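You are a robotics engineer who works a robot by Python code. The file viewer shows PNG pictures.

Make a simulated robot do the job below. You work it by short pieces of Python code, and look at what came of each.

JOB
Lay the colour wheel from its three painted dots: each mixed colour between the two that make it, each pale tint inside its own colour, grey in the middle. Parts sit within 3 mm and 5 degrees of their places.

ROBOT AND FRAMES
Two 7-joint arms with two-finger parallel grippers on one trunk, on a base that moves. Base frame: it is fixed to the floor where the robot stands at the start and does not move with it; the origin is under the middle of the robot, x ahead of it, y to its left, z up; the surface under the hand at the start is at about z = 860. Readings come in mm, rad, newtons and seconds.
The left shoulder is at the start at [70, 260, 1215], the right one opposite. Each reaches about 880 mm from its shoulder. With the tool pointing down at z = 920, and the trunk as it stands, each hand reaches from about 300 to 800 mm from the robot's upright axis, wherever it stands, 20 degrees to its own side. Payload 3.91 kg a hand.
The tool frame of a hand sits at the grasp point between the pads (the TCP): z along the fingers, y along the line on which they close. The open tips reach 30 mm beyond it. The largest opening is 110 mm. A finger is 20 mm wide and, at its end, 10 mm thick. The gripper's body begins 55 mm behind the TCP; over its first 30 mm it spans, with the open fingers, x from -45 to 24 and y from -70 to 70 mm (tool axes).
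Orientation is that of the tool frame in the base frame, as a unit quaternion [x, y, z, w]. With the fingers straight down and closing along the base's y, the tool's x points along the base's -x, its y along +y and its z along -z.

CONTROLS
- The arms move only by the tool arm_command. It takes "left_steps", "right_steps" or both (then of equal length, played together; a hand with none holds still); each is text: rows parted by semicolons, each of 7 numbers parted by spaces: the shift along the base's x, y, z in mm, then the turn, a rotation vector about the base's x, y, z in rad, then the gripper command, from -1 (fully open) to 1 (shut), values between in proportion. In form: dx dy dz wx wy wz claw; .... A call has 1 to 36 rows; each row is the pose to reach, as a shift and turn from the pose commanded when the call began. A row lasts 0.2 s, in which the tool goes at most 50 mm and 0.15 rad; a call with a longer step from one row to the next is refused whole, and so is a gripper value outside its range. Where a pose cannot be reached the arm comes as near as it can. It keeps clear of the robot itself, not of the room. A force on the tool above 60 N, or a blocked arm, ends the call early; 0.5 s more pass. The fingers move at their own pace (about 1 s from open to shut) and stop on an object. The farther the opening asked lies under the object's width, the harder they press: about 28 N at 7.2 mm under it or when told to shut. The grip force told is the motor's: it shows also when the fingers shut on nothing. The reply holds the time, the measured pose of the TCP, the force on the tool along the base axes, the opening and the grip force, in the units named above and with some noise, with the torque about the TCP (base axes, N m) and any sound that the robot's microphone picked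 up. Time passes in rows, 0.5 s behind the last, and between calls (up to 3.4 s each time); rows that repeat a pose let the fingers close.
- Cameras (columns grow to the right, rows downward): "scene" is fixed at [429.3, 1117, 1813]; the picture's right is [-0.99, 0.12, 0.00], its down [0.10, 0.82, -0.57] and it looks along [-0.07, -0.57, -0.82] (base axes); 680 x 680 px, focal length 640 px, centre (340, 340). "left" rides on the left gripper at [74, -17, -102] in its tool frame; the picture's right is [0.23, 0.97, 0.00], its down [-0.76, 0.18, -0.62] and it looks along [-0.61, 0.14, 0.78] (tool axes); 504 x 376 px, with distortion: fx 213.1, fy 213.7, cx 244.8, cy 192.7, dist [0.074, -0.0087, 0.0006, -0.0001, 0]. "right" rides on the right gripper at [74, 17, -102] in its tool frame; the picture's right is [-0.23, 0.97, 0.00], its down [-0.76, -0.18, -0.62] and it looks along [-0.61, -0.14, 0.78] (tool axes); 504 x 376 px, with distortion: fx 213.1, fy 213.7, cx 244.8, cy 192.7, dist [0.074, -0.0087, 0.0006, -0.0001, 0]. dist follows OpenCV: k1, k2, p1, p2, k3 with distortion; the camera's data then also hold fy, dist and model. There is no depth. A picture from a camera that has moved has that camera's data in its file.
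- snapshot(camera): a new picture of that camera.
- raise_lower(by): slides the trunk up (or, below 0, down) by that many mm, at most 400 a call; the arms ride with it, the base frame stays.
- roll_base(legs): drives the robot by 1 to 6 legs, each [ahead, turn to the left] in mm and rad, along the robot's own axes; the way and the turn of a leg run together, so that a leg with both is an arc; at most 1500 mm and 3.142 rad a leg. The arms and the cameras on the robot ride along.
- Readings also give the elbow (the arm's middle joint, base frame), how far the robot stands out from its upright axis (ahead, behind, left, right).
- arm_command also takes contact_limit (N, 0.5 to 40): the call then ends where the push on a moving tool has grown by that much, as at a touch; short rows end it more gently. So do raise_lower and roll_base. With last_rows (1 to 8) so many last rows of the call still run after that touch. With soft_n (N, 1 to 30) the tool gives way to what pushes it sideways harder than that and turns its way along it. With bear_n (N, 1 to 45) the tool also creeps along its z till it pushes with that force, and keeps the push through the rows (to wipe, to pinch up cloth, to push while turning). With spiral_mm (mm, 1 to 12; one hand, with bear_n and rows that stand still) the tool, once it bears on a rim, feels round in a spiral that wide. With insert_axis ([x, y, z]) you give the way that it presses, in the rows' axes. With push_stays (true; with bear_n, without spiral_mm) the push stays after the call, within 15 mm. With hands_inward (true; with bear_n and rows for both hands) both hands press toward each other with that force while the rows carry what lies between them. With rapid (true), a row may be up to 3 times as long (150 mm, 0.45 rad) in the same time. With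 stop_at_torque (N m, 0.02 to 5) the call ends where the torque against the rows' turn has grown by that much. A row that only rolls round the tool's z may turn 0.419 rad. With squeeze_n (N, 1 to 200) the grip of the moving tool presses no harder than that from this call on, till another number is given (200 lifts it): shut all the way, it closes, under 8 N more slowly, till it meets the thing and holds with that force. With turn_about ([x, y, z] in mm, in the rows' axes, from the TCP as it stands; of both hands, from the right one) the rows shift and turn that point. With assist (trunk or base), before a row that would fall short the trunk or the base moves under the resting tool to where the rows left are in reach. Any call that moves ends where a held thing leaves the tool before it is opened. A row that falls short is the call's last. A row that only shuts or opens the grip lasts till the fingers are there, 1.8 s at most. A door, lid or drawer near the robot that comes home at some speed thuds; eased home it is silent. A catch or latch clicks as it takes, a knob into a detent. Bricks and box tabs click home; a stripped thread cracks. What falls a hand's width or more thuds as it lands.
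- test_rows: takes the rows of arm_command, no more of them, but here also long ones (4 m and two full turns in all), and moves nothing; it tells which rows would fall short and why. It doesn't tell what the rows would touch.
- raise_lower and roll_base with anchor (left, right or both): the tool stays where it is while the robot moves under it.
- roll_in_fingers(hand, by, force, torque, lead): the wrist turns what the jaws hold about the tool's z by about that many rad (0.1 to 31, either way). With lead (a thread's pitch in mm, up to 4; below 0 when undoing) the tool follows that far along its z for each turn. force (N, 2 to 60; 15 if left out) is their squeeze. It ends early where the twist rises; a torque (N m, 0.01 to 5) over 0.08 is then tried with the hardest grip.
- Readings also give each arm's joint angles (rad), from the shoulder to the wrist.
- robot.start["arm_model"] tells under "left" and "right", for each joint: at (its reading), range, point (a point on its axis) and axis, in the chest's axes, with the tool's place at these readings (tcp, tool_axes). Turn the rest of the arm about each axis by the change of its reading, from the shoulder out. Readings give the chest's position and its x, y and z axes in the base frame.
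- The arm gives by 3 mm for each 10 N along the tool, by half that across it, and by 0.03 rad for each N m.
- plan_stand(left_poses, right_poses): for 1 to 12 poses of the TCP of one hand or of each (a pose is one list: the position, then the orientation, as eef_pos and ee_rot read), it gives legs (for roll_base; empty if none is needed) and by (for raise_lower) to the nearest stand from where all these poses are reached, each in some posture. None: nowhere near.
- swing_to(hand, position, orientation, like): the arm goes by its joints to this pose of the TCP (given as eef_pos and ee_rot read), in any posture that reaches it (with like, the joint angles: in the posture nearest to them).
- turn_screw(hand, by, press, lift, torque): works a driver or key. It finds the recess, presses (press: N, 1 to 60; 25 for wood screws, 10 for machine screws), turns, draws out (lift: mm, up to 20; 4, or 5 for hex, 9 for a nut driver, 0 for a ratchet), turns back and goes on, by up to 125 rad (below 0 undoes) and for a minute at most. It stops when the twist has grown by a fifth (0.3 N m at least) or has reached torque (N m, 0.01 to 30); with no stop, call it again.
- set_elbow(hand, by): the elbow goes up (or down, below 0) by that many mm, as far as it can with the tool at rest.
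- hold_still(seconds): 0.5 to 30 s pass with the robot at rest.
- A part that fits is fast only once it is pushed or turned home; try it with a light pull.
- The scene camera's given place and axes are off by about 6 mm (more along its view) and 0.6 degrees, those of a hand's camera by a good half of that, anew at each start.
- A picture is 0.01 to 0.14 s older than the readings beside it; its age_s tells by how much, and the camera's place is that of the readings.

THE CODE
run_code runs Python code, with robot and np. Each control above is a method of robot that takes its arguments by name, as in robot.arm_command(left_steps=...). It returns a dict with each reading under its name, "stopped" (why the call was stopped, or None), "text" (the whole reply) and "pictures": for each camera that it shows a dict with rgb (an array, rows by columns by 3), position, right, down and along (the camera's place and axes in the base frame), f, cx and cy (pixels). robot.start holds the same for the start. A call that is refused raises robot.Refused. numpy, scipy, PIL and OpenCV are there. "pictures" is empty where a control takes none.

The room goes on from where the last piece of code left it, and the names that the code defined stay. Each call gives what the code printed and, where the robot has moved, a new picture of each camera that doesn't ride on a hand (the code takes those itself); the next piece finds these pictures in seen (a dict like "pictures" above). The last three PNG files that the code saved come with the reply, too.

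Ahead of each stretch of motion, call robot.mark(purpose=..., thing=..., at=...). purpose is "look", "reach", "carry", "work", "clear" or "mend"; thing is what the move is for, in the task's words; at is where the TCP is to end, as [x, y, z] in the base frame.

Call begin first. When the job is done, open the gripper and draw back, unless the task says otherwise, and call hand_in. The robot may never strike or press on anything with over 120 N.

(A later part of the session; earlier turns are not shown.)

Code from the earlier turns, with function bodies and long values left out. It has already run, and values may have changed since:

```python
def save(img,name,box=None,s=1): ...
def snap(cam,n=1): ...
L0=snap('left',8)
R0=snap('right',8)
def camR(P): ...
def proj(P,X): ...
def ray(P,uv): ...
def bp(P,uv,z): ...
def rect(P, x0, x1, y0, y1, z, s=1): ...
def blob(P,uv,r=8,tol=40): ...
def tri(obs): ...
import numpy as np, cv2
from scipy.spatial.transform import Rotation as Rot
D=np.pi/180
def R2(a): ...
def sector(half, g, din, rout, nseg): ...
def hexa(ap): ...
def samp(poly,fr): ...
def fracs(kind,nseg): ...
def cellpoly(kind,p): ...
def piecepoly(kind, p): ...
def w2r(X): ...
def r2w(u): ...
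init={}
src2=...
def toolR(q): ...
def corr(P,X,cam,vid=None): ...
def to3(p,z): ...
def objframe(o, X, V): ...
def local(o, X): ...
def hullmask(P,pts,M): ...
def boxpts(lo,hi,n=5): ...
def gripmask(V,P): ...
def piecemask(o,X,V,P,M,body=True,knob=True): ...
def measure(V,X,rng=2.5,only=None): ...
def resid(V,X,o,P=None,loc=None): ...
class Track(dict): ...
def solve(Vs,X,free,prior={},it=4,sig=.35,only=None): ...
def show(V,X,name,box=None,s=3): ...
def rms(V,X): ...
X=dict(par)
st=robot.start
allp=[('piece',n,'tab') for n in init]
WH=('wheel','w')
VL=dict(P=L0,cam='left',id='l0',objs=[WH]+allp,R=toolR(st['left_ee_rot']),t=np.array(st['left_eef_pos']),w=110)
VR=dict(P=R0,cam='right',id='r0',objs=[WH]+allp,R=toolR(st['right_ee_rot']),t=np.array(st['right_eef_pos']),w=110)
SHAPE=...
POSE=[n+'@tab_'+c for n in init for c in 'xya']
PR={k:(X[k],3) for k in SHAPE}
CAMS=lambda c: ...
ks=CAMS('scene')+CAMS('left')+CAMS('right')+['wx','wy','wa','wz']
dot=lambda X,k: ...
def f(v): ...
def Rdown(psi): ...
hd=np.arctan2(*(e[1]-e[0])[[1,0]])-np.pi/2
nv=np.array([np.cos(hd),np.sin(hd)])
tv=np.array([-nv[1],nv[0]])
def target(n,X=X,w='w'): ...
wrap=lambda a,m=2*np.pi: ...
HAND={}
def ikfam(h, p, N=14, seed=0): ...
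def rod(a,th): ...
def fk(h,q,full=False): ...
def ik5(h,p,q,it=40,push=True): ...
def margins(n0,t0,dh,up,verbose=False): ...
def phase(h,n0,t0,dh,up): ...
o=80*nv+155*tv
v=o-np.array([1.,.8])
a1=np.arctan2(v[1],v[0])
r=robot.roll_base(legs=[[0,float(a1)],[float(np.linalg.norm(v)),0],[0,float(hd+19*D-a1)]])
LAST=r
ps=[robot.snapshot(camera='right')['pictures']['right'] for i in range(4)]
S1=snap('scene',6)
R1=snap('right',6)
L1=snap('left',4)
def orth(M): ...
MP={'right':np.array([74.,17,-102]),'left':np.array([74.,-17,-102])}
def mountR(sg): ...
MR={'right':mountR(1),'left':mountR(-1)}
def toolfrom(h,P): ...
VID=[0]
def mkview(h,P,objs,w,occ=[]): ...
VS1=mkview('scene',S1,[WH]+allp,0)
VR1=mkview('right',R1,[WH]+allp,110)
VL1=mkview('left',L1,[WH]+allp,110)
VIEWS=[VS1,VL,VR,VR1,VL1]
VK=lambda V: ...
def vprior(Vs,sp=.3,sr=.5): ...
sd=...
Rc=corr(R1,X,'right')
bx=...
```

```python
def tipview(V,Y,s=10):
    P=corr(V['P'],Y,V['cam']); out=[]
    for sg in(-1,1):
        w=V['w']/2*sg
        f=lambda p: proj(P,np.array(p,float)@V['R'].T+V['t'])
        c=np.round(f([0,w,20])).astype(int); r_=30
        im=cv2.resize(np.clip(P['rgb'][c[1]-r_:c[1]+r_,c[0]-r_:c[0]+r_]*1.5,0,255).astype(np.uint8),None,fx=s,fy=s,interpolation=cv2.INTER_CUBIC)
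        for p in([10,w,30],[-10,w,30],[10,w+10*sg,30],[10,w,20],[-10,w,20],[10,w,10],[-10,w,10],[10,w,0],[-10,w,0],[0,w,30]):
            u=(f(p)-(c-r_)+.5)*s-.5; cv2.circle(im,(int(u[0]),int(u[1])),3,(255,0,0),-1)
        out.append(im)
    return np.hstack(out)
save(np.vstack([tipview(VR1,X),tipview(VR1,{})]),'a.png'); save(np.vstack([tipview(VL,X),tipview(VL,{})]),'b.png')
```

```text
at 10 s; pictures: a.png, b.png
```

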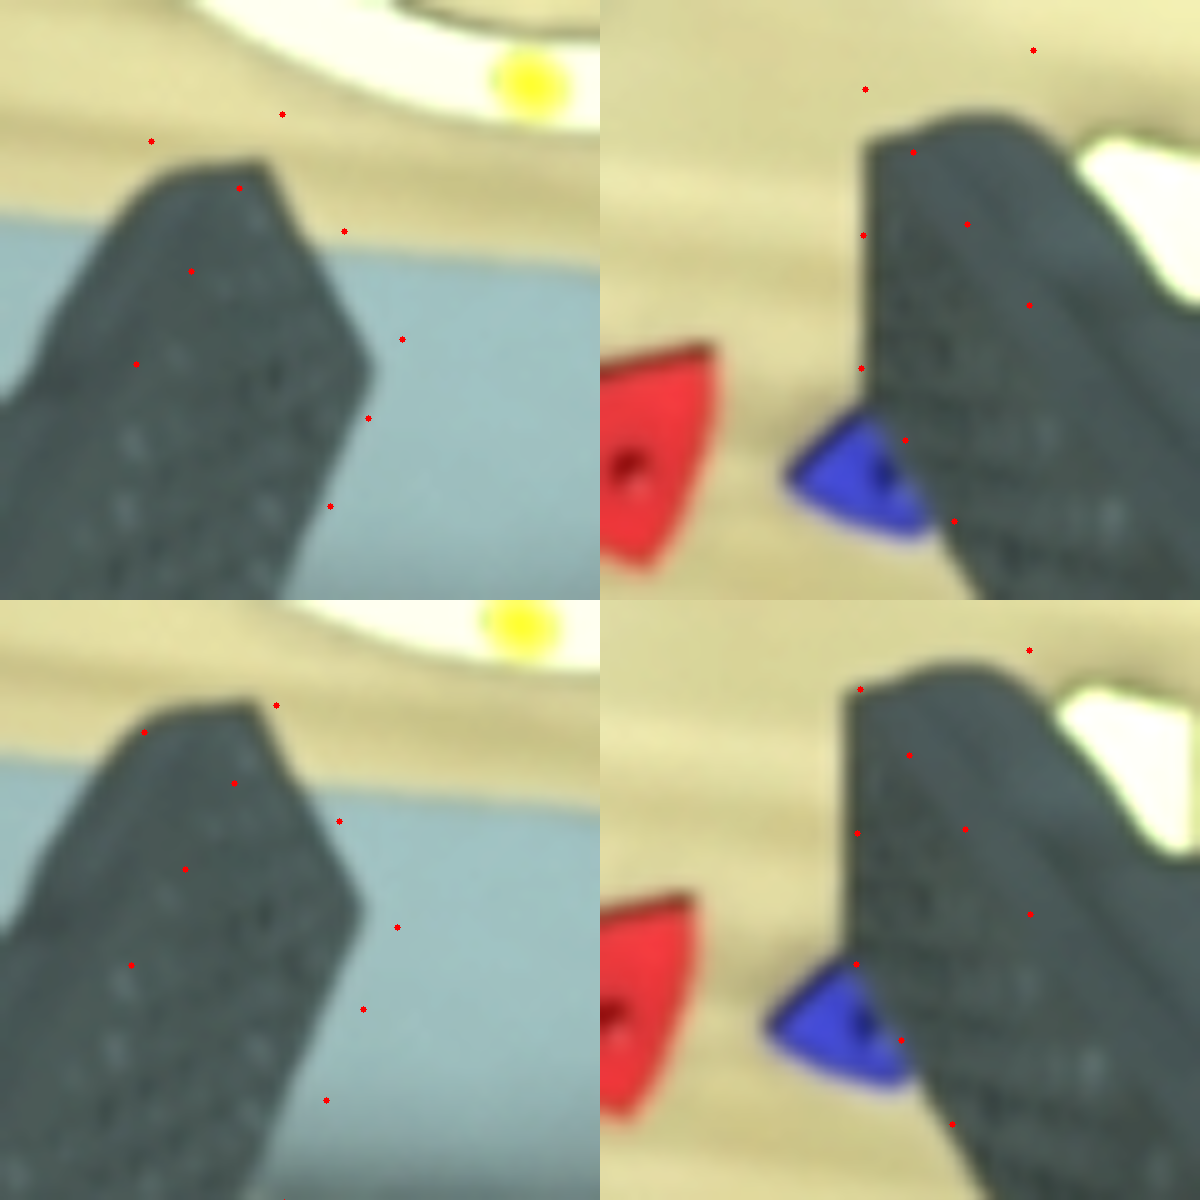

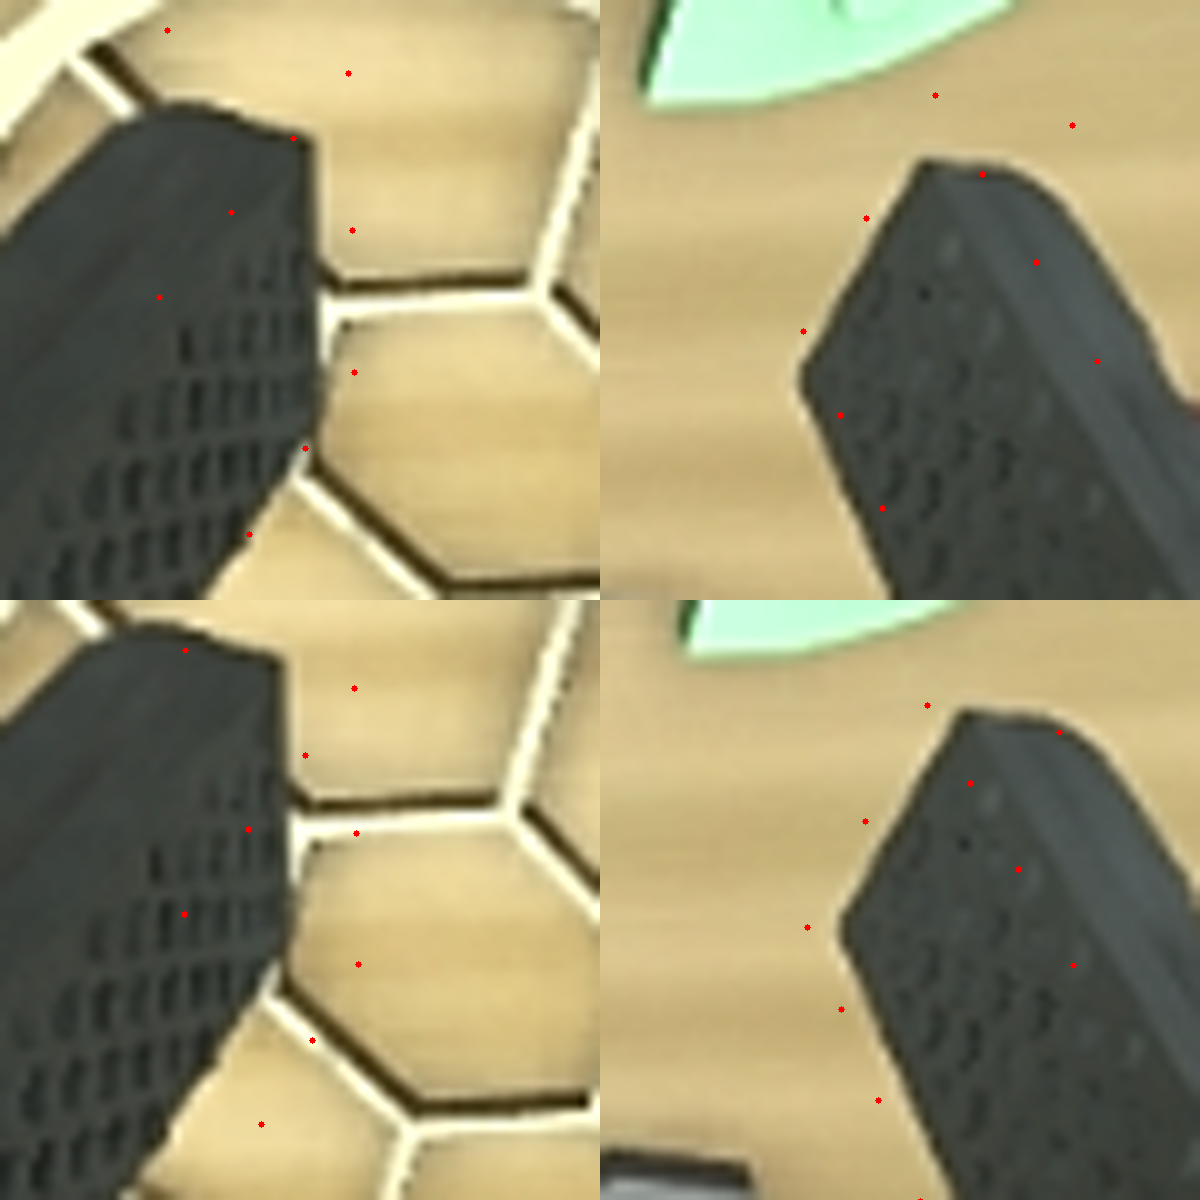

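```python
TIPS={}
for V,obs in((VR1,{-1:((256,98),(368,310)),1:((246,92),(247,352))}),(VL,{-1:((283,57),(288,365)),1:((360,107),(236,322))})):
    L_=[]
    for sg,(a,b) in obs.items():
        c=np.round(proj(V['P'],np.array([0,55.*sg,20])@V['R'].T+V['t'])).astype(int)
        for xs,u in((1,a),(-1,b)): L_.append((xs,sg,(np.array(u)+.5)/10-.5+c-30))
    TIPS[V['cam']]=(V,L_)
def tipres(Y):
    r=[]
    for h,(V,L_) in TIPS.items():
        P=corr(V['P'],Y,h)
        for xs,sg,u in L_: r+=list((proj(P,np.array([xs*Y['f_a'],sg*Y['f_w'],Y['f_z']])@V['R'].T+V['t'])-u)/.5)
    return np.array(r)
X.update(f_a=10.,f_w=55.,f_z=30.); PR.update(f_a=(10,.3),f_w=(55,.3),f_z=(30,.7))
s_=src2[src2.index('def solve'):src2.index('def show')]
s_=s_.replace('only=None):','only=None,extra=()):').replace("        for k,(mu,s_) in prior.items():","""        for fn in extra:
            T=Track(X); r=fn(T); ks=[k for k in T.used if k in ix]; J=np.zeros((len(r),len(ks)))
            for j,k in enumerate(ks):
                x=X[k]; X[k]=x+1e-4; J[:,j]=(fn(X)-r)/1e-4; X[k]=x
            ii=[ix[k] for k in ks]; A[np.ix_(ii,ii)]+=J.T@J; b[ii]-=J.T@r
        for k,(mu,s_) in prior.items():""")
exec(s_)
for c in('left','right'): PR[f'c_{c}_2']=(0,5)
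FK=['f_a','f_w','f_z']
for rg in(2,1.5,1.5):
    for V in VIEWS: measure(V,X,rg)
    vp=vprior(VIEWS,.5,1.)
    sd=solve(VIEWS,X,SHAPE+POSE+ks+['pz']+FK+list(vp),{**PR,**vp},it=3,extra=[tipres])
print(tipres(X).round(1))
for V in VIEWS: print(np.round([X.get(k,0) for k in VK(V)],2))
print({k:(round(float(X[k]),2),round(float(sd[k]),2)) for k in SHAPE+ks+['pz']+FK})
CH=np.array(LAST['chest position']); HEAD=np.arctan2(LAST['chest axes'][0][1],LAST['chest axes'][0][0])
def psic(h,p):
    pr=np.r_[R2(-HEAD)@(np.array(p[:2])-CH[:2]),p[2]-CH[2]]
    q,e,mg,j,psi,el=ik5(h,pr,[2.1,.3,-2.1,1.6,-1.1,.6,0],it=25); return (psi%(2*np.pi))-2*np.pi+HEAD,mg
def tabpos(n): return np.array([X[n+'@tab_x'],X[n+'@tab_y']])
def turn(n): return wrap(target(n)[1]-X[n+'@tab_a'],60*D if n=='grey' else 2*np.pi)
def planyaw(h,order,psi0,lim=125*D,first=None):
    g=np.arange(-420,60,5)*D; cost=abs(g-psi0)*.3; back=[]; prevd=None
    for n in order:
        c1,m1=psic(h,np.r_[tabpos(n),930]); c2,m2=psic(h,np.r_[target(n)[0],945]); d=turn(n)
        pen=100*(np.maximum(0,abs(g-c1)-lim)+np.maximum(0,abs(g+d-c2)-lim))+.1*((g-c1)**2+(g+d-c2)**2)
        if prevd is None: cost=cost+pen
        else:
            M=cost[:,None]+np.maximum(0,abs(g[None]-(g[:,None]+prevd))-50*D)+.2*abs(g[None]-(g[:,None]+prevd)); back.append(M.argmin(0)); cost=M.min(0)+pen
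        prevd=d; print(n,round(c1/D),round(m1,2),round(c2/D),round(m2,2),round(d/D))
    i=cost.argmin(); idx=[i]
    for b in back[::-1]: i=b[i]; idx.append(i)
    return dict(zip(order,g[idx[::-1]]))
ORD_R=['yellow','blue','green','purple','redorange','amber','lime','teal','lavender','peach']
YAW=planyaw('right',ORD_R,HEAD); print({k:round(v/D) for k,v in YAW.items()})
```

```text
[-0.5 -0.   0.8  1.   0.2 -1.1 -0.8  0.8 -0.   0.3  0.7 -3.8  0.4  0.3
 -0.3  2.5]
[0 0 0 0 0 0]
[ 0.46 -0.36  0.42 -1.06 -0.4   1.08]
[-0.27 -0.45  0.31  0.47 -0.47 -0.75]
[-0.45  0.68 -0.49 -0.59  0.28  0.81]
[ 0.31  0.12 -0.26  0.46  0.02 -0.14]
{'half': (18.0, 0.01), 'w_g': (1.86, 0.02), 'w_dbig': (87.35, 0.12), 'w_dsmall': (89.81, 0.12), 'w_rout': (136.28, 0.16), 'w_dtint': (31.29, 0.06), 'w_rtint': (82.73, 0.11), 'w_hex': (27.55, 0.06), 'w_dot': (151.0, 0.19), 'w_dr': (11.17, 0.05), 'p_g': (2.07, 0.19), 'p_dbig': (87.49, 0.72), 'p_dsmall': (89.64, 0.75), 'p_rout': (135.25, 0.74), 'p_dtint': (31.4, 0.39), 'p_rtint': (81.94, 0.38), 'p_hex': (27.53, 0.1), 'k_big': (111.86, 0.74), 'k_small': (113.56, 0.76), 'k_tint': (58.46, 0.41), 'kr': (4.95, 0.15), 'kh': (15.57, 0.24), 'pt': (9.71, 0.19), 'c_scene_0': (5.09, 1.06), 'c_scene_1': (-0.64, 1.0), 'c_scene_2': (-6.65, 1.17), 'c_scene_3': (1.93, 0.44), 'c_scene_4': (1.65, 0.78), 'c_scene_5': (-8.28, 0.87), 'c_left_0': (0.03, 0.21), 'c_left_1': (-1.45, 0.48), 'c_left_2': (8.79, 0.94), 'c_left_3': (4.54, 0.97), 'c_left_4': (-5.61, 1.0), 'c_left_5': (3.94, 1.01), 'c_right_0': (1.35, 0.21), 'c_right_1': (0.05, 0.48), 'c_right_2': (0.99, 0.94), 'c_right_3': (3.03, 0.95), 'c_right_4': (-0.54, 0.96), 'c_right_5': (4.58, 1.02), 'wx': (521.13, 0.63), 'wy': (367.61, 0.36), 'wa': (-1.78, 0.0), 'wz': (884.94, 1.21), 'pz': (874.65, 1.21), 'f_a': (9.67, 0.13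), 'f_w': (54.97, 0.28), 'f_z': (29.82, 0.67)}
yellow -184 0.36 -181 0.44 -12
blue -196 0.47 -150 0.36 111
green -220 0.47 -173 0.32 -90
purple -215 0.49 -138 0.42 -77
redorange -212 0.45 -165 0.45 -6
amber -178 0.46 -178 0.45 -42
lime -163 0.38 -180 0.38 -8
teal -234 0.4 -162 0.32 -45
lavender -199 0.49 -148 0.44 127
peach -210 0.47 -166 0.45 -78
{'yellow': -160, 'blue': -215, 'green': -105, 'purple': -145, 'redorange': -185, 'amber': -155, 'lime': -190, 'teal': -200, 'lavender': -245, 'peach': -120}
at 10 s; pictures: none, as the robot has not moved
```

```python
claw=lambda w: float(np.clip(1-2*w/110,-1,1))
POSE_NOW={}
def now(h):
    P=robot.snapshot(camera=h)['pictures'][h]; R,t=toolfrom(h,P); return R,t
def yawof(R,near):
    a=np.arctan2(-R[1,0],-R[0,0]); return near+wrap(a-near)
def smoothpath(wps,rad=35):
    wps=[np.array(w,float) for w in wps]; pts=[wps[0]]
    for i in range(1,len(wps)-1):
        a,b,c=wps[i-1:i+2]; la,lc=np.linalg.norm(b-a),np.linalg.norm(c-b)
        ra=min(rad,la*(.55 if i==1 else .5)); rc=min(rad*1.5,lc*(.7 if i==len(wps)-2 else .5))
        p0=b+(a-b)/la*ra; p1=b+(c-b)/lc*rc
        for s_ in np.linspace(0,1,15): pts.append((1-s_)**2*p0+2*s_*(1-s_)*b+s_*s_*p1)
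    pts.append(wps[-1]); pts=np.array(pts); L=np.r_[0,np.cumsum(np.linalg.norm(np.diff(pts,axis=0),axis=1))]
    s_=np.linspace(0,L[-1],400); return np.stack([np.interp(s_,L,pts[:,k]) for k in range(3)],1),s_
def mkrows(R0,p0,wps,psi0,psi1,w,s_turn=(0,0),vmax=44,wmax=.135,rad=35,hold=0,Rend=None):
    pts,s_=smoothpath([p0]+list(wps),rad); a,b=s_turn[0],s_[-1]-s_turn[1]
    u=np.clip((s_-a)/max(b-a,1e-6),0,1); dpsi=psi1-psi0
    dt=np.maximum(np.diff(s_)/vmax,abs(dpsi)*np.diff(u)/wmax); T=np.r_[0,np.cumsum(dt)]
    ramp=min(2.,T[-1]); N=int(np.ceil(T[-1]+ramp)); N=max(N,2)
    tt=np.linspace(0,N,2001); v=np.minimum(1,np.minimum(tt,N-tt)/min(ramp,N/2)+1e-9); c=np.cumsum(v); c=(c-c[0])/(c[-1]-c[0])*T[-1]
    Tk=np.interp(np.arange(1,N+1),tt,c); rows=[]
    Re=Rdown(psi1) if Rend is None else Rend
    tilt=Rot.from_matrix(Re@(Rot.from_rotvec([0,0,dpsi]).as_matrix()@R0).T).as_rotvec()
    for k,t in enumerate(Tk):
        p=np.array([np.interp(t,T,pts[:,j]) for j in range(3)]); uu=np.interp(t,T,u)
        rv=(Rot.from_rotvec(tilt*t/T[-1])*Rot.from_rotvec([0,0,dpsi*uu])).as_rotvec()
        cl=claw(w) if np.isscalar(w) else claw(w[0]+(w[1]-w[0])*min(1,(k+1)/max(1,N*.6)))
        rows.append(np.r_[p-p0,rv,cl])
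    return rows+[rows[-1]]*hold
txt=lambda rows:'; '.join(' '.join(f'{v:.2f}' if i<3 else f'{v:.4f}' for i,v in enumerate(r)) for r in rows)
def brief(r,h):
    print('t',r['time'],'stop',r['stopped'],'pos',r[h+'_eef_pos'],'F',r[h+'_contact_force'],'T',r[h+'_ft_torque'],'w',r[h+'_gripper_width'],'gf',r[h+'_grip_force'],'q',r[h+'_joint angles'],'chz',r['chest position'][2])
    for ln in r['text'].split('\n'):
        if not ln.startswith(('time','left_','right_','trunk t','robot x','stands','chest')): print('  >',ln)
def go(h,rows,**kw):
    global LAST
    r=robot.arm_command(**{h+'_steps':txt(rows)},**kw); LAST=r; brief(r,h); return r
PSI={'right':HEAD,'left':HEAD}
h='right'; R0_,p0=now(h); psi0=yawof(R0_,PSI[h]); YAW['yellow']=-140*D
goal=np.r_[tabpos('yellow'),945]
rows=mkrows(R0_,p0,[goal+[0,0,90],goal],psi0,YAW['yellow'],(110,36),s_turn=(0,30),rad=90)
print(len(rows)); print(robot.test_rows(right_steps=txt(rows))['text'])
```

```text
26
right hand would fall short: row 18 (row 18: joint 3, 4 at its end (1 is at the shoulder); short by 18.0 mm and 0.087 rad; another posture of the arm reaches the last pose; with assist the robot looks for a place from which the rows are in reach)
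at 10 s; pictures: scene
```

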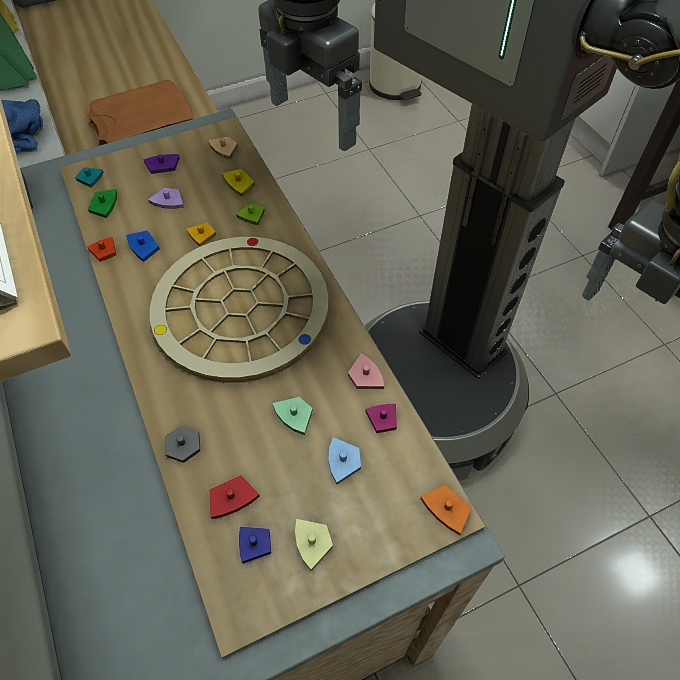

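```python
rows=mkrows(R0_,p0,[[560,230,1050],goal+[8,15,40],goal],psi0,YAW['yellow'],(110,36),s_turn=(0,20),rad=110)
print(len(rows)); print(robot.test_rows(right_steps=txt(rows))['text'])
print((np.array(rows)[:,:3]+p0).round())
```

```text
26
every row is in reach
[[ 378.  462. 1360.]
 [ 387.  451. 1345.]
 [ 399.  436. 1325.]
 [ 410.  421. 1305.]
 [ 422.  406. 1285.]
 [ 434.  391. 1265.]
 [ 445.  376. 1245.]
 [ 457.  361. 1225.]
 [ 469.  346. 1205.]
 [ 481.  331. 1185.]
 [ 492.  317. 1166.]
 [ 504.  302. 1146.]
 [ 515.  287. 1126.]
 [ 526.  270. 1106.]
 [ 535.  252. 1088.]
 [ 541.  232. 1070.]
 [ 545.  210. 1054.]
 [ 546.  186. 1040.]
 [ 544.  161. 1028.]
 [ 540.  136. 1019.]
 [ 534.  111. 1010.]
 [ 529.   86. 1000.]
 [ 523.   62.  988.]
 [ 518.   39.  973.]
 [ 513.   25.  955.]
 [ 511.   22.  945.]]
at 10 s; pictures: scene
```

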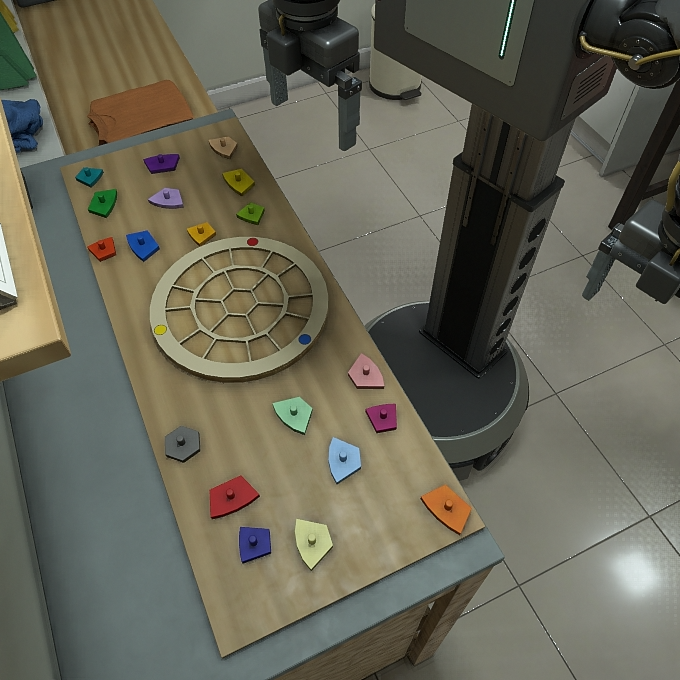

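```python
robot.mark(purpose='reach',thing='yellow piece',at=[float(v) for v in np.r_[tabpos('yellow'),909]])
r=go('right',rows); PSI['right']=YAW['yellow']
ps=[robot.snapshot(camera='right')['pictures']['right'] for i in range(3)]
for p in ps: R_,t_=toolfrom('right',p); print(t_.round(2),yawof(R_,PSI['right'])/D,R_[:,2].round(4))
print(goal)
V=mkview('right',snap('right',4),[WH]+allp,r['right_gripper_width'])
measure(V,X,4); print(rms(V,X)); show(V,X,'a.png',(0,0,504,270))
```

```text
t 15.7 stop None pos [509.4, 21.9, 945.7] F [-0.3, 0.1, -0.3] T [0.01, -0.02, -0.04] w 36.2 gf 0.1 q [1.403, 1.154, -2.187, 2.201, -0.944, -0.478, -0.717] chz 1386.2
  > right joints allow a turn about the tool's z of: [3.665, -2.269]
[509.59  21.25 945.37] -140.02298953959928 [-0.0028 -0.0023 -1.    ]
[509.59  21.25 945.37] -140.02298953959928 [-0.0028 -0.0023 -1.    ]
[509.59  21.25 945.37] -140.02298953959928 [-0.0028 -0.0023 -1.    ]
[510.70993946  21.65654495 945.        ]
{'lime': (57, 1.12), 'yellow': (42, 1.81), 'peach': (39, 1.46)}
at 16 s; pictures: scene, a.png
```

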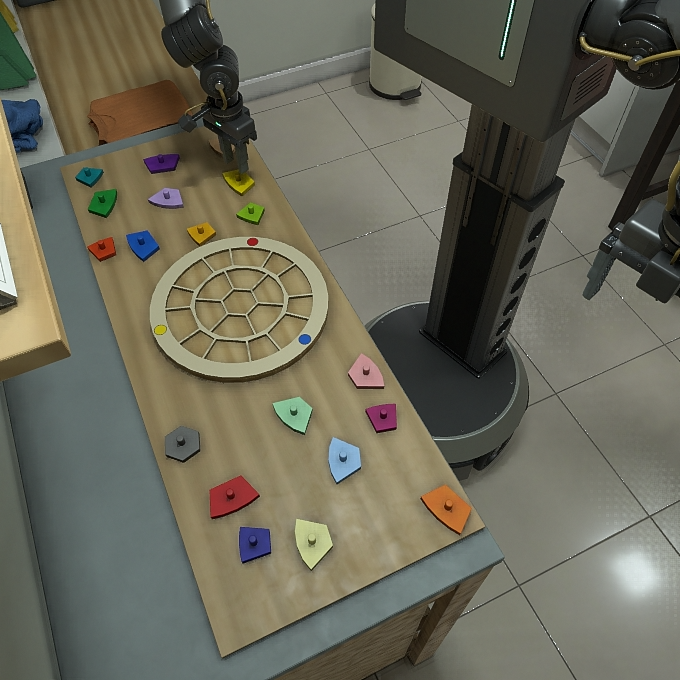

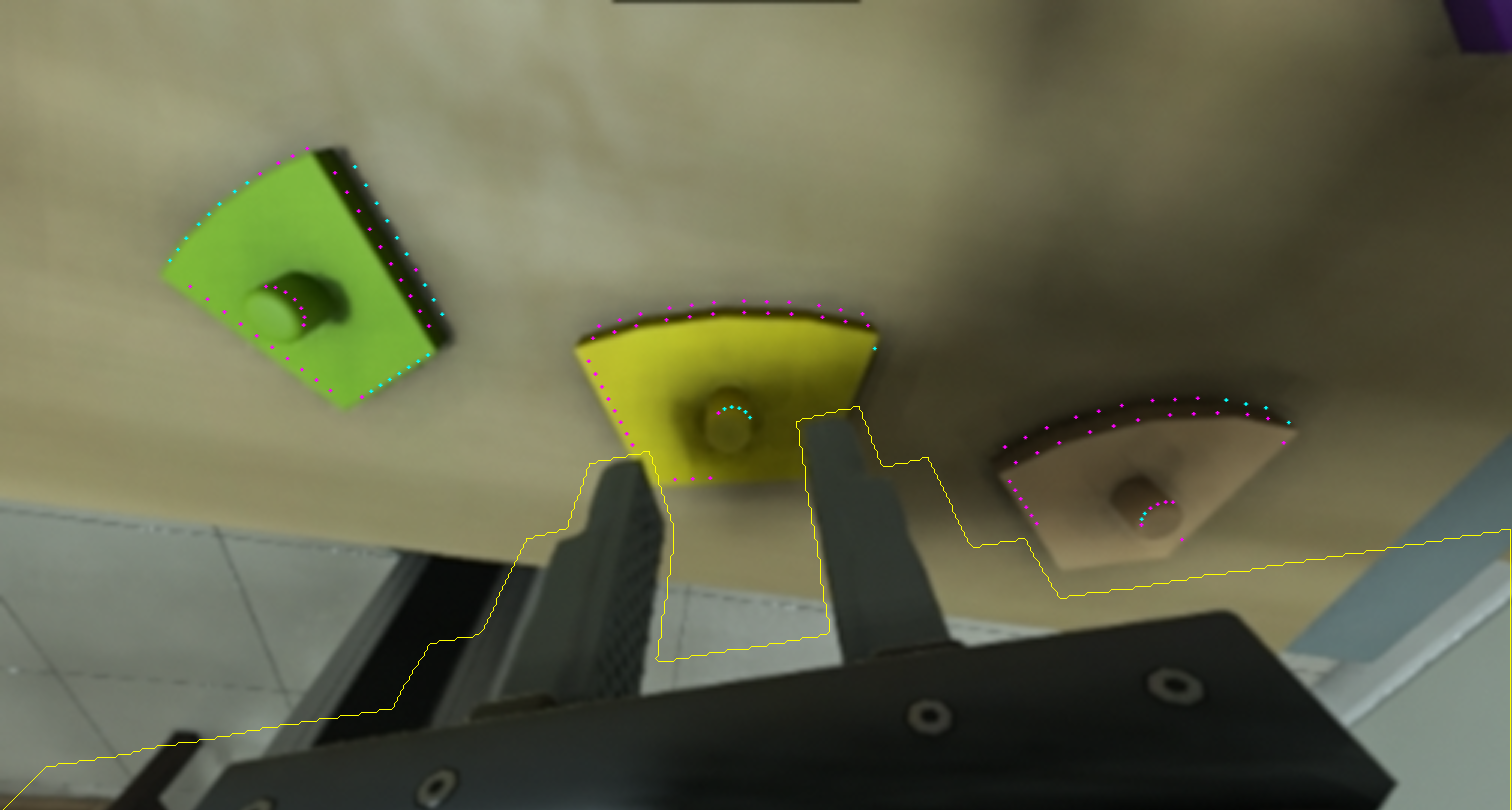

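```python
s_=src2[src2.index('def measure'):src2.index('def resid')]
s_=s_.replace("""e=np.linalg.norm(prof[j,k-8]-top)/np.linalg.norm(top)
                        if e>.3: continue""","""ci=prof[j,k-8]; co_=prof[j,k+8]; ra=np.linalg.norm(ci)/np.linalg.norm(top); e=np.linalg.norm(ci/ra-top)/np.linalg.norm(top)+.2*abs(np.log(ra))
                        if e>.25 or (wid[i]>2.5 and np.linalg.norm(co_)>np.linalg.norm(ci)): continue""")
s_=s_.replace("                    if cl[i]==0:","""                    if cl[i]==3 and prof[j,k+6].sum()<prof[j,k-6].sum(): continue
                    if cl[i]==0:""")
exec(s_); MEAS_SRC=s_
VIEWS.append(V)
def ba(rgs=(2,1.5),Vs=None,free=None,new=None,it=3,sp=.4,sr=1.):
    Vs=Vs or VIEWS
    for rg in rgs:
        for W_ in (new or Vs): measure(W_,X,rg if W_['cam']!='scene' else min(rg,1.5))
        vp=vprior(Vs,sp,sr)
        sd=solve(Vs,X,list(dict.fromkeys((free or SHAPE+POSE+ks+['pz']+FK)+list(vp))),{**PR,**vp},it=it,extra=EXTRA,sig=.35 if rg<3 else 1)
    return sd
EXTRA=[tipres]
ba((4,3),new=[V]); sd=ba()
print(rms(V,X)); print(tipres(X).round(1))
for W_ in VIEWS: print(np.round([X.get(k,0) for k in VK(W_)],2))
pv=lambda keys,sd: print({k:(round(float(X[k]),2),round(float(sd[k]),2)) for k in keys})
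pv(SHAPE+ks+['pz']+FK,sd); print(tabpos('yellow'),X['yellow@tab_a']/D)
show(V,X,'a.png',(30,30,450,210),4)
Pc=corr(V['P'],X,'right',V['id']); save(rect(Pc,440,600,-150,170,X['pz'],5),'b.png')
```

```text
{'lime': (54, 0.09), 'yellow': (48, 0.14), 'peach': (49, 0.09)}
[-0.8  0.2  0.6  1.3  0.1 -0.9 -0.8  1.1  0.4  0.3  1.1 -3.9  0.3  0.2
 -0.4  2.4]
[0 0 0 0 0 0]
[ 0.33 -0.34  0.61 -1.06 -0.56  1.04]
[-0.32 -0.15  0.5   0.59 -0.5  -0.4 ]
[-0.43  0.51 -0.31 -0.58  0.23  1.1 ]
[ 0.34 -0.02 -0.23  0.3  -0.13 -0.21]
[ 0.11  0.   -0.59  0.07 -0.54 -0.48]
{'half': (18.0, 0.01), 'w_g': (1.86, 0.02), 'w_dbig': (87.21, 0.08), 'w_dsmall': (89.66, 0.08), 'w_rout': (136.06, 0.1), 'w_dtint': (31.24, 0.05), 'w_rtint': (82.6, 0.07), 'w_hex': (27.5, 0.06), 'w_dot': (150.75, 0.13), 'w_dr': (11.15, 0.05), 'p_g': (2.07, 0.17), 'p_dbig': (87.46, 0.66), 'p_dsmall': (89.83, 0.67), 'p_rout': (135.24, 0.66), 'p_dtint': (31.35, 0.35), 'p_rtint': (81.81, 0.34), 'p_hex': (27.48, 0.09), 'k_big': (111.78, 0.67), 'k_small': (113.6, 0.67), 'k_tint': (58.39, 0.37), 'kr': (5.05, 0.12), 'kh': (15.67, 0.2), 'pt': (9.69, 0.17), 'c_scene_0': (5.42, 0.99), 'c_scene_1': (-1.93, 0.77), 'c_scene_2': (-6.02, 1.01), 'c_scene_3': (2.15, 0.42), 'c_scene_4': (1.5, 0.71), 'c_scene_5': (-7.96, 0.76), 'c_left_0': (-0.03, 0.21), 'c_left_1': (-1.31, 0.47), 'c_left_2': (8.0, 0.76), 'c_left_3': (4.53, 0.96), 'c_left_4': (-5.81, 0.94), 'c_left_5': (4.1, 0.93), 'c_right_0': (1.35, 0.19), 'c_right_1': (0.05, 0.48), 'c_right_2': (0.51, 0.72), 'c_right_3': (2.81, 0.91), 'c_right_4': (-0.85, 0.85), 'c_right_5': (4.4, 0.89), 'wx': (520.36, 0.32), 'wy': (367.67, 0.25), 'wa': (-1.78, 0.0), 'wz': (886.39, 0.88), 'pz': (876.14, 0.88), 'f_a': (9.71, 0.12), 'f_w': (55.2, 0.2), 'f_z': (29.86, 0.67)}
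[509.95573756  22.37952353] 29.60718514976806
at 16 s; pictures: a.png, b.png
```

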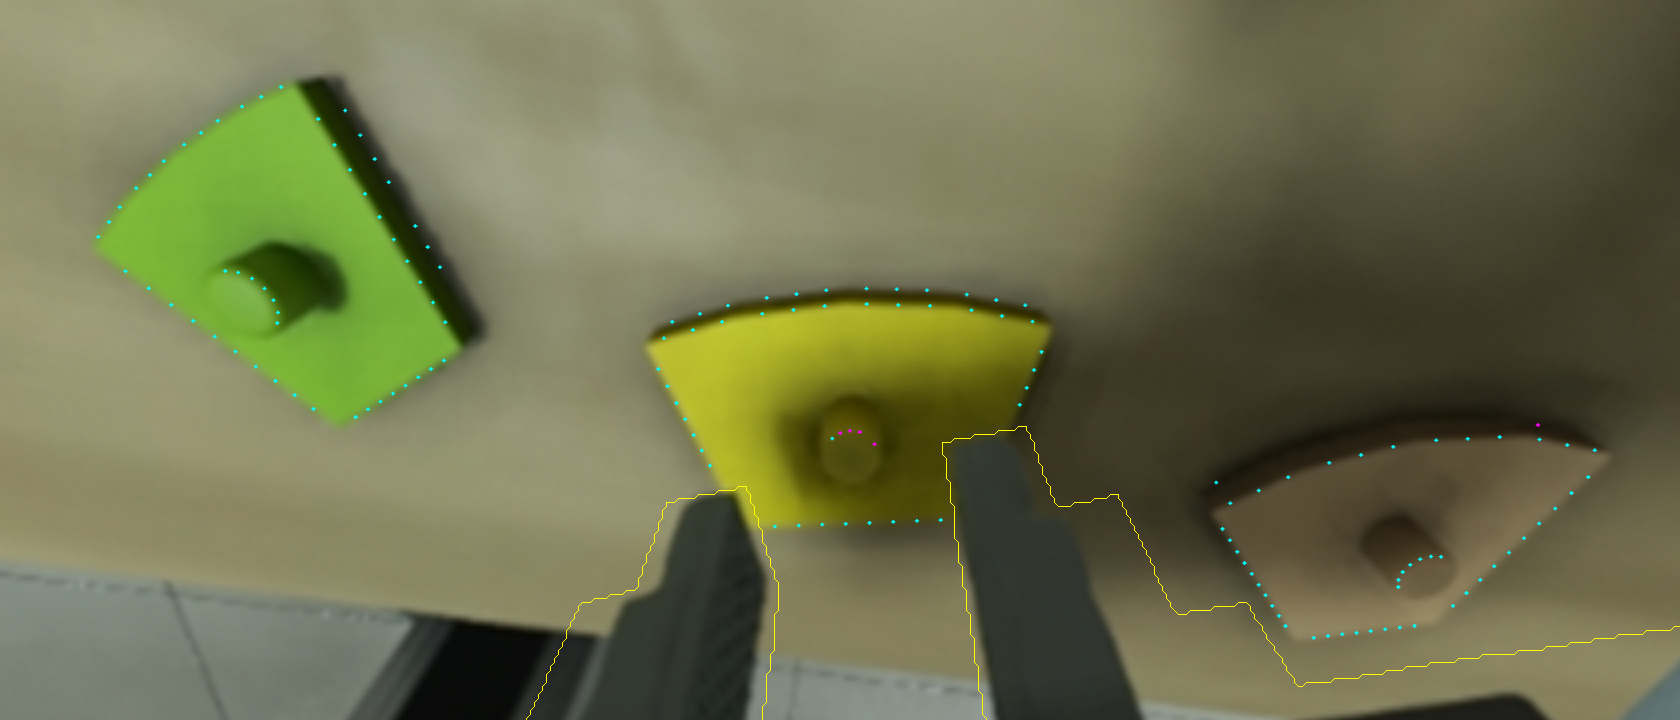

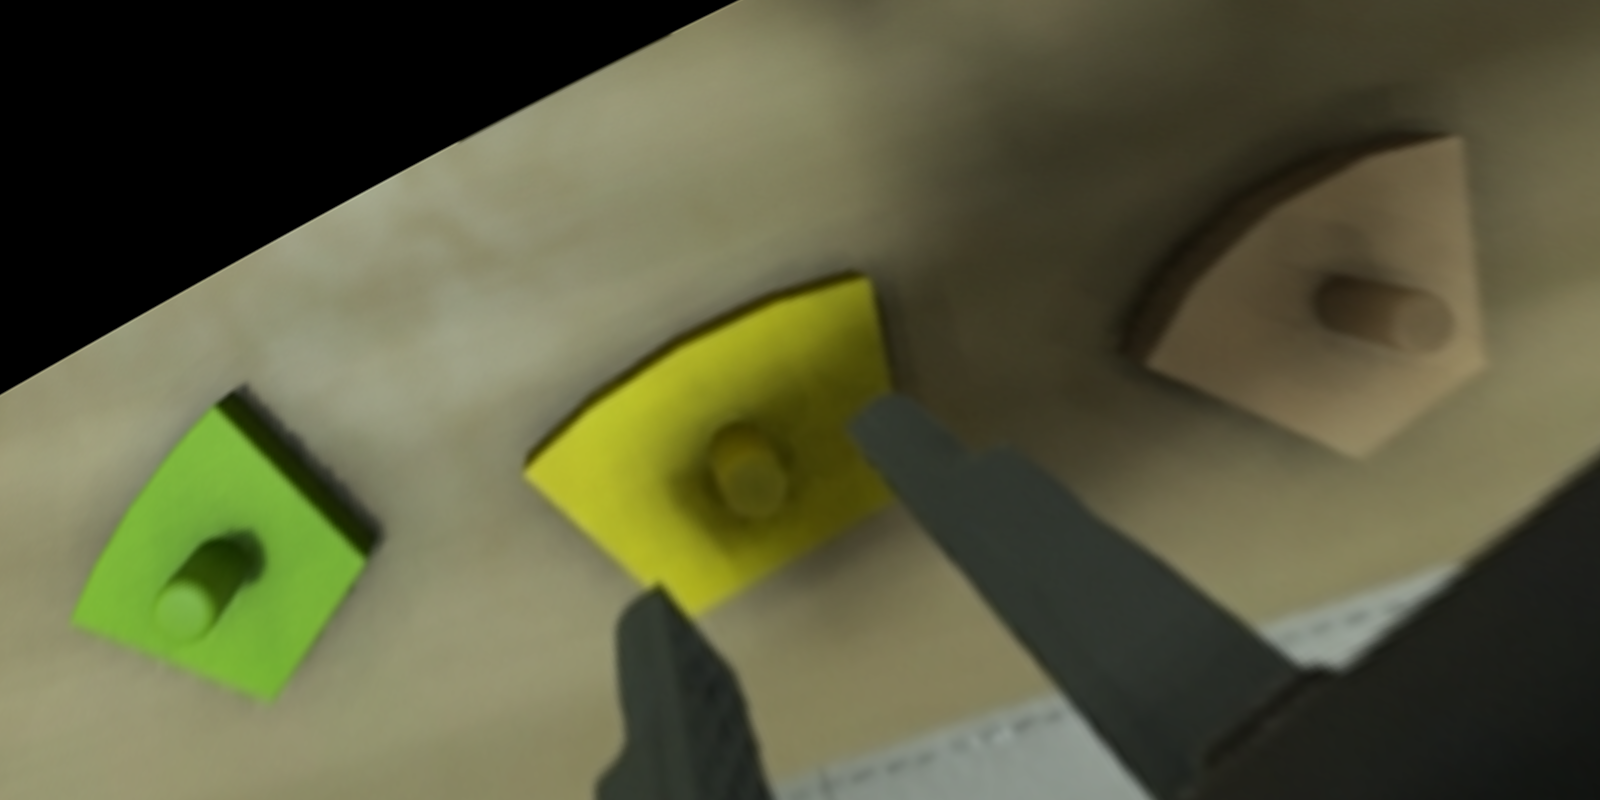

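```python
def seatoffset(kind,Y):
    # radial place of the knob that leaves the largest even gap to the cell's walls
    if kind=='hex': return 0.,Y['w_hex']-Y['p_hex']
    C=cellpoly(kind,Y); Q=piecepoly(kind,Y); t=np.roll(C,-1,0)-C; n=np.c_[t[:,1],-t[:,0]]/np.linalg.norm(t,axis=1)[:,None]
    ks_=Y['k_'+kind]+np.arange(-3,3,.02)
    g=[((C*n).sum(1)[None]-(Q+[k,0])@n.T).min() for k in ks_]; i=int(np.argmax(g)); return ks_[i],g[i]
print({k:np.round(seatoffset(k,X),2) for k in('big','small','tint','hex')})
def grasp(h,n,V,gap=2.5,w=36):
    R0_,p0=now(h); psi=yawof(R0_,PSI[h]); e=np.array([X.get(k,0) for k in VK(V)[:3]])
    goal=np.r_[tabpos(n)-e[:2],X['pz']+30+gap]
    rows=mkrows(R0_,p0,[goal],psi,psi,w,vmax=14)
    rows=rows+[np.r_[rows[-1][:6],1.]]*2
    robot.mark(purpose='reach',thing=NAME[n],at=[float(v) for v in goal])
    r=go(h,rows); R_,t_=now(h); print('goal',goal.round(2),'at',t_.round(2)); return r
NAME=dict(red='red piece',redorange='red-orange piece',orange='orange piece',amber='yellow-orange piece',yellow='yellow piece',lime='yellow-green piece',green='green piece',teal='blue-green piece',blue='blue piece',indigo='blue-violet piece',purple='violet piece',magenta='red-violet piece',pink='pale red tint',peach='pale orange tint',paleyellow='pale yellow tint',mint='pale green tint',lightblue='pale blue tint',lavender='pale violet tint',grey='grey piece')
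r=grasp('right','yellow',V)
Vg=mkview('right',snap('right',4),[('piece',n,'tab') for n in('yellow','lime','peach')],r['right_gripper_width'])
measure(Vg,X,3); print(rms(Vg,X)); show(Vg,X,'a.png',(0,0,504,270))
```

```text
{'big': array([112.22,   0.35]), 'small': array([114.08,   0.31]), 'tint': array([58.75,  0.39]), 'hex': array([0.  , 0.02])}
t 17.9 stop None pos [508.5, 22.4, 909.3] F [-0.4, -0.7, 0.0] T [0.03, 0.03, 0.03] w 10.8 gf 27.9 q [1.295, 1.117, -2.183, 2.11, -0.829, -0.515, -0.799] chz 1386.2
  > right joints allow a turn about the tool's z of: [3.84, -2.269]
goal [509.84  22.38 908.64] at [507.92  23.23 908.29]
{'yellow': (31, 1.91), 'lime': (53, 2.05), 'peach': (27, 1.45)}
at 18 s; pictures: scene, a.png
```

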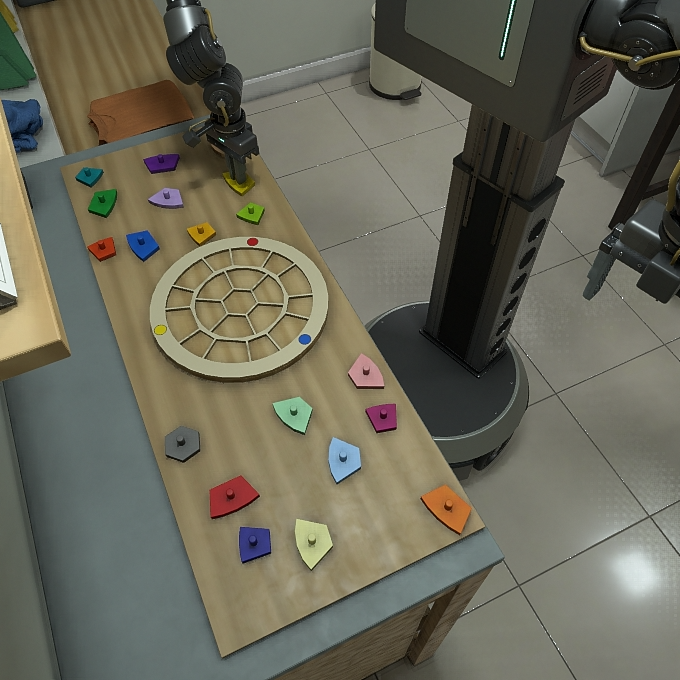

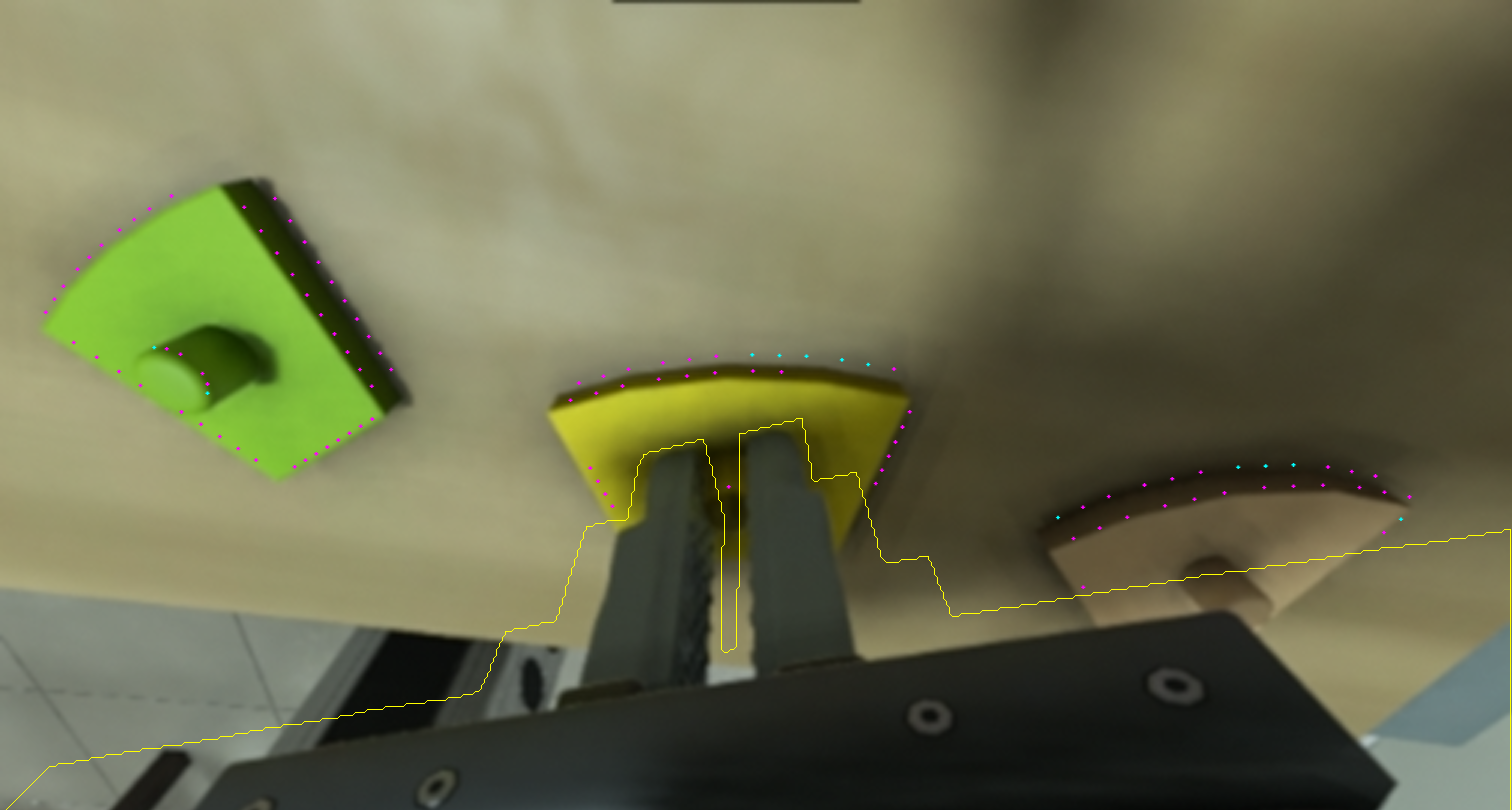

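```python
Vg['objs']=[('piece',n,'tab') for n in('lime','peach')]
for rg in(4,3,2,1.5):
    measure(Vg,X,rg); sd=solve([Vg],X,VK(Vg),vprior([Vg],2,2),sig=.35 if rg<3 else 1)
print(rms(Vg,X)); pv(VK(Vg),sd)
def truepose(V):
    e=np.array([X.get(k,0.) for k in VK(V)]); Re=Rot.from_rotvec(e[3:]*1e-3).as_matrix()
    return Re@V['R'],V['P']['position']+e[:3]+Re@(V['t']-V['P']['position'])
for W_ in(V,Vg): R_,t_=truepose(W_); print(t_.round(2),W_['t'].round(2),round(yawof(R_,-2.4)/D,2),R_[:,2].round(4))
for i in range(3):
    q=robot.snapshot(camera='right'); print(q['text'],q['taken'],q['pictures']['right']['position'],q['pictures']['right']['age_s'])
print(r['text'])
print({k:(v['position'],v['age_s']) for k,v in r['pictures'].items()})
```

```text
{'yellow': (31, 0.26), 'lime': (49, 0.12), 'peach': (22, 0.11)}
{'v_rv5_0': (2.21, 0.23), 'v_rv5_1': (-0.61, 0.19), 'v_rv5_2': (0.35, 0.13), 'v_rv5_3': (1.47, 0.92), 'v_rv5_4': (-0.4, 1.66), 'v_rv5_5': (0.67, 0.5)}
[509.74  21.3  944.74] [509.59  21.25 945.37] -140.05 [-0.0022 -0.0022 -1.    ]
[510.2   22.73 908.56] [507.92  23.23 908.29] -140.01 [ 0.0059  0.0056 -1.    ]
taken  [ 575.    57.3 1010.8] 0.016
taken  [ 575.    57.3 1010.8] 0.016
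taken  [ 575.    57.3 1010.8] 0.016
time: 17.9
left_eef_pos: [57.6, 764.5, 1297.5]
left_ee_rot: [-0.315, 0.949, 0.0, 0.0]
left_contact_force: [0.3, -0.2, -0.6]
left_mean force: [0.41, -0.03, -0.03]
left_ft_torque: [0.02, 0.01, -0.05]
left_gripper_width: 109.8
left_grip_force: 0.1
left_joint angles: [-0.244, 2.224, 0.319, 2.145, -1.204, 0.525, 2.433]
left_elbow: [-178.1, 707.6, 1610.2]
right_eef_pos: [508.5, 22.4, 909.3]
right_ee_rot: [0.94, 0.342, 0.002, -0.001]
right_contact_force: [-0.4, -0.7, 0.0]
right_mean force: [0.1, 0.23, -0.03]
right_ft_torque: [0.03, 0.03, 0.03]
right_gripper_width: 10.8
right_grip_force: 27.9
right_joint angles: [1.295, 1.117, -2.183, 2.11, -0.829, -0.515, -0.799]
right_elbow: [579.7, -156.4, 1317.7]
right joints allow a turn about the tool's z of: [3.84, -2.269]
trunk travel left (down, up): [-898.0, 42.0]
robot x, y, heading: [28.6, 168.9, 0.642]
stands out: [433.0, 284.0, 639.0, 668.0]
chest position: [28.4, 168.6, 1386.2]
chest axes: [[0.8019, 0.5974, -0.0001], [-0.5974, 0.8019, 0.0], [0.0001, 0.0001, 1.0]]
{}
at 18 s; pictures: none, as the robot has not moved
```

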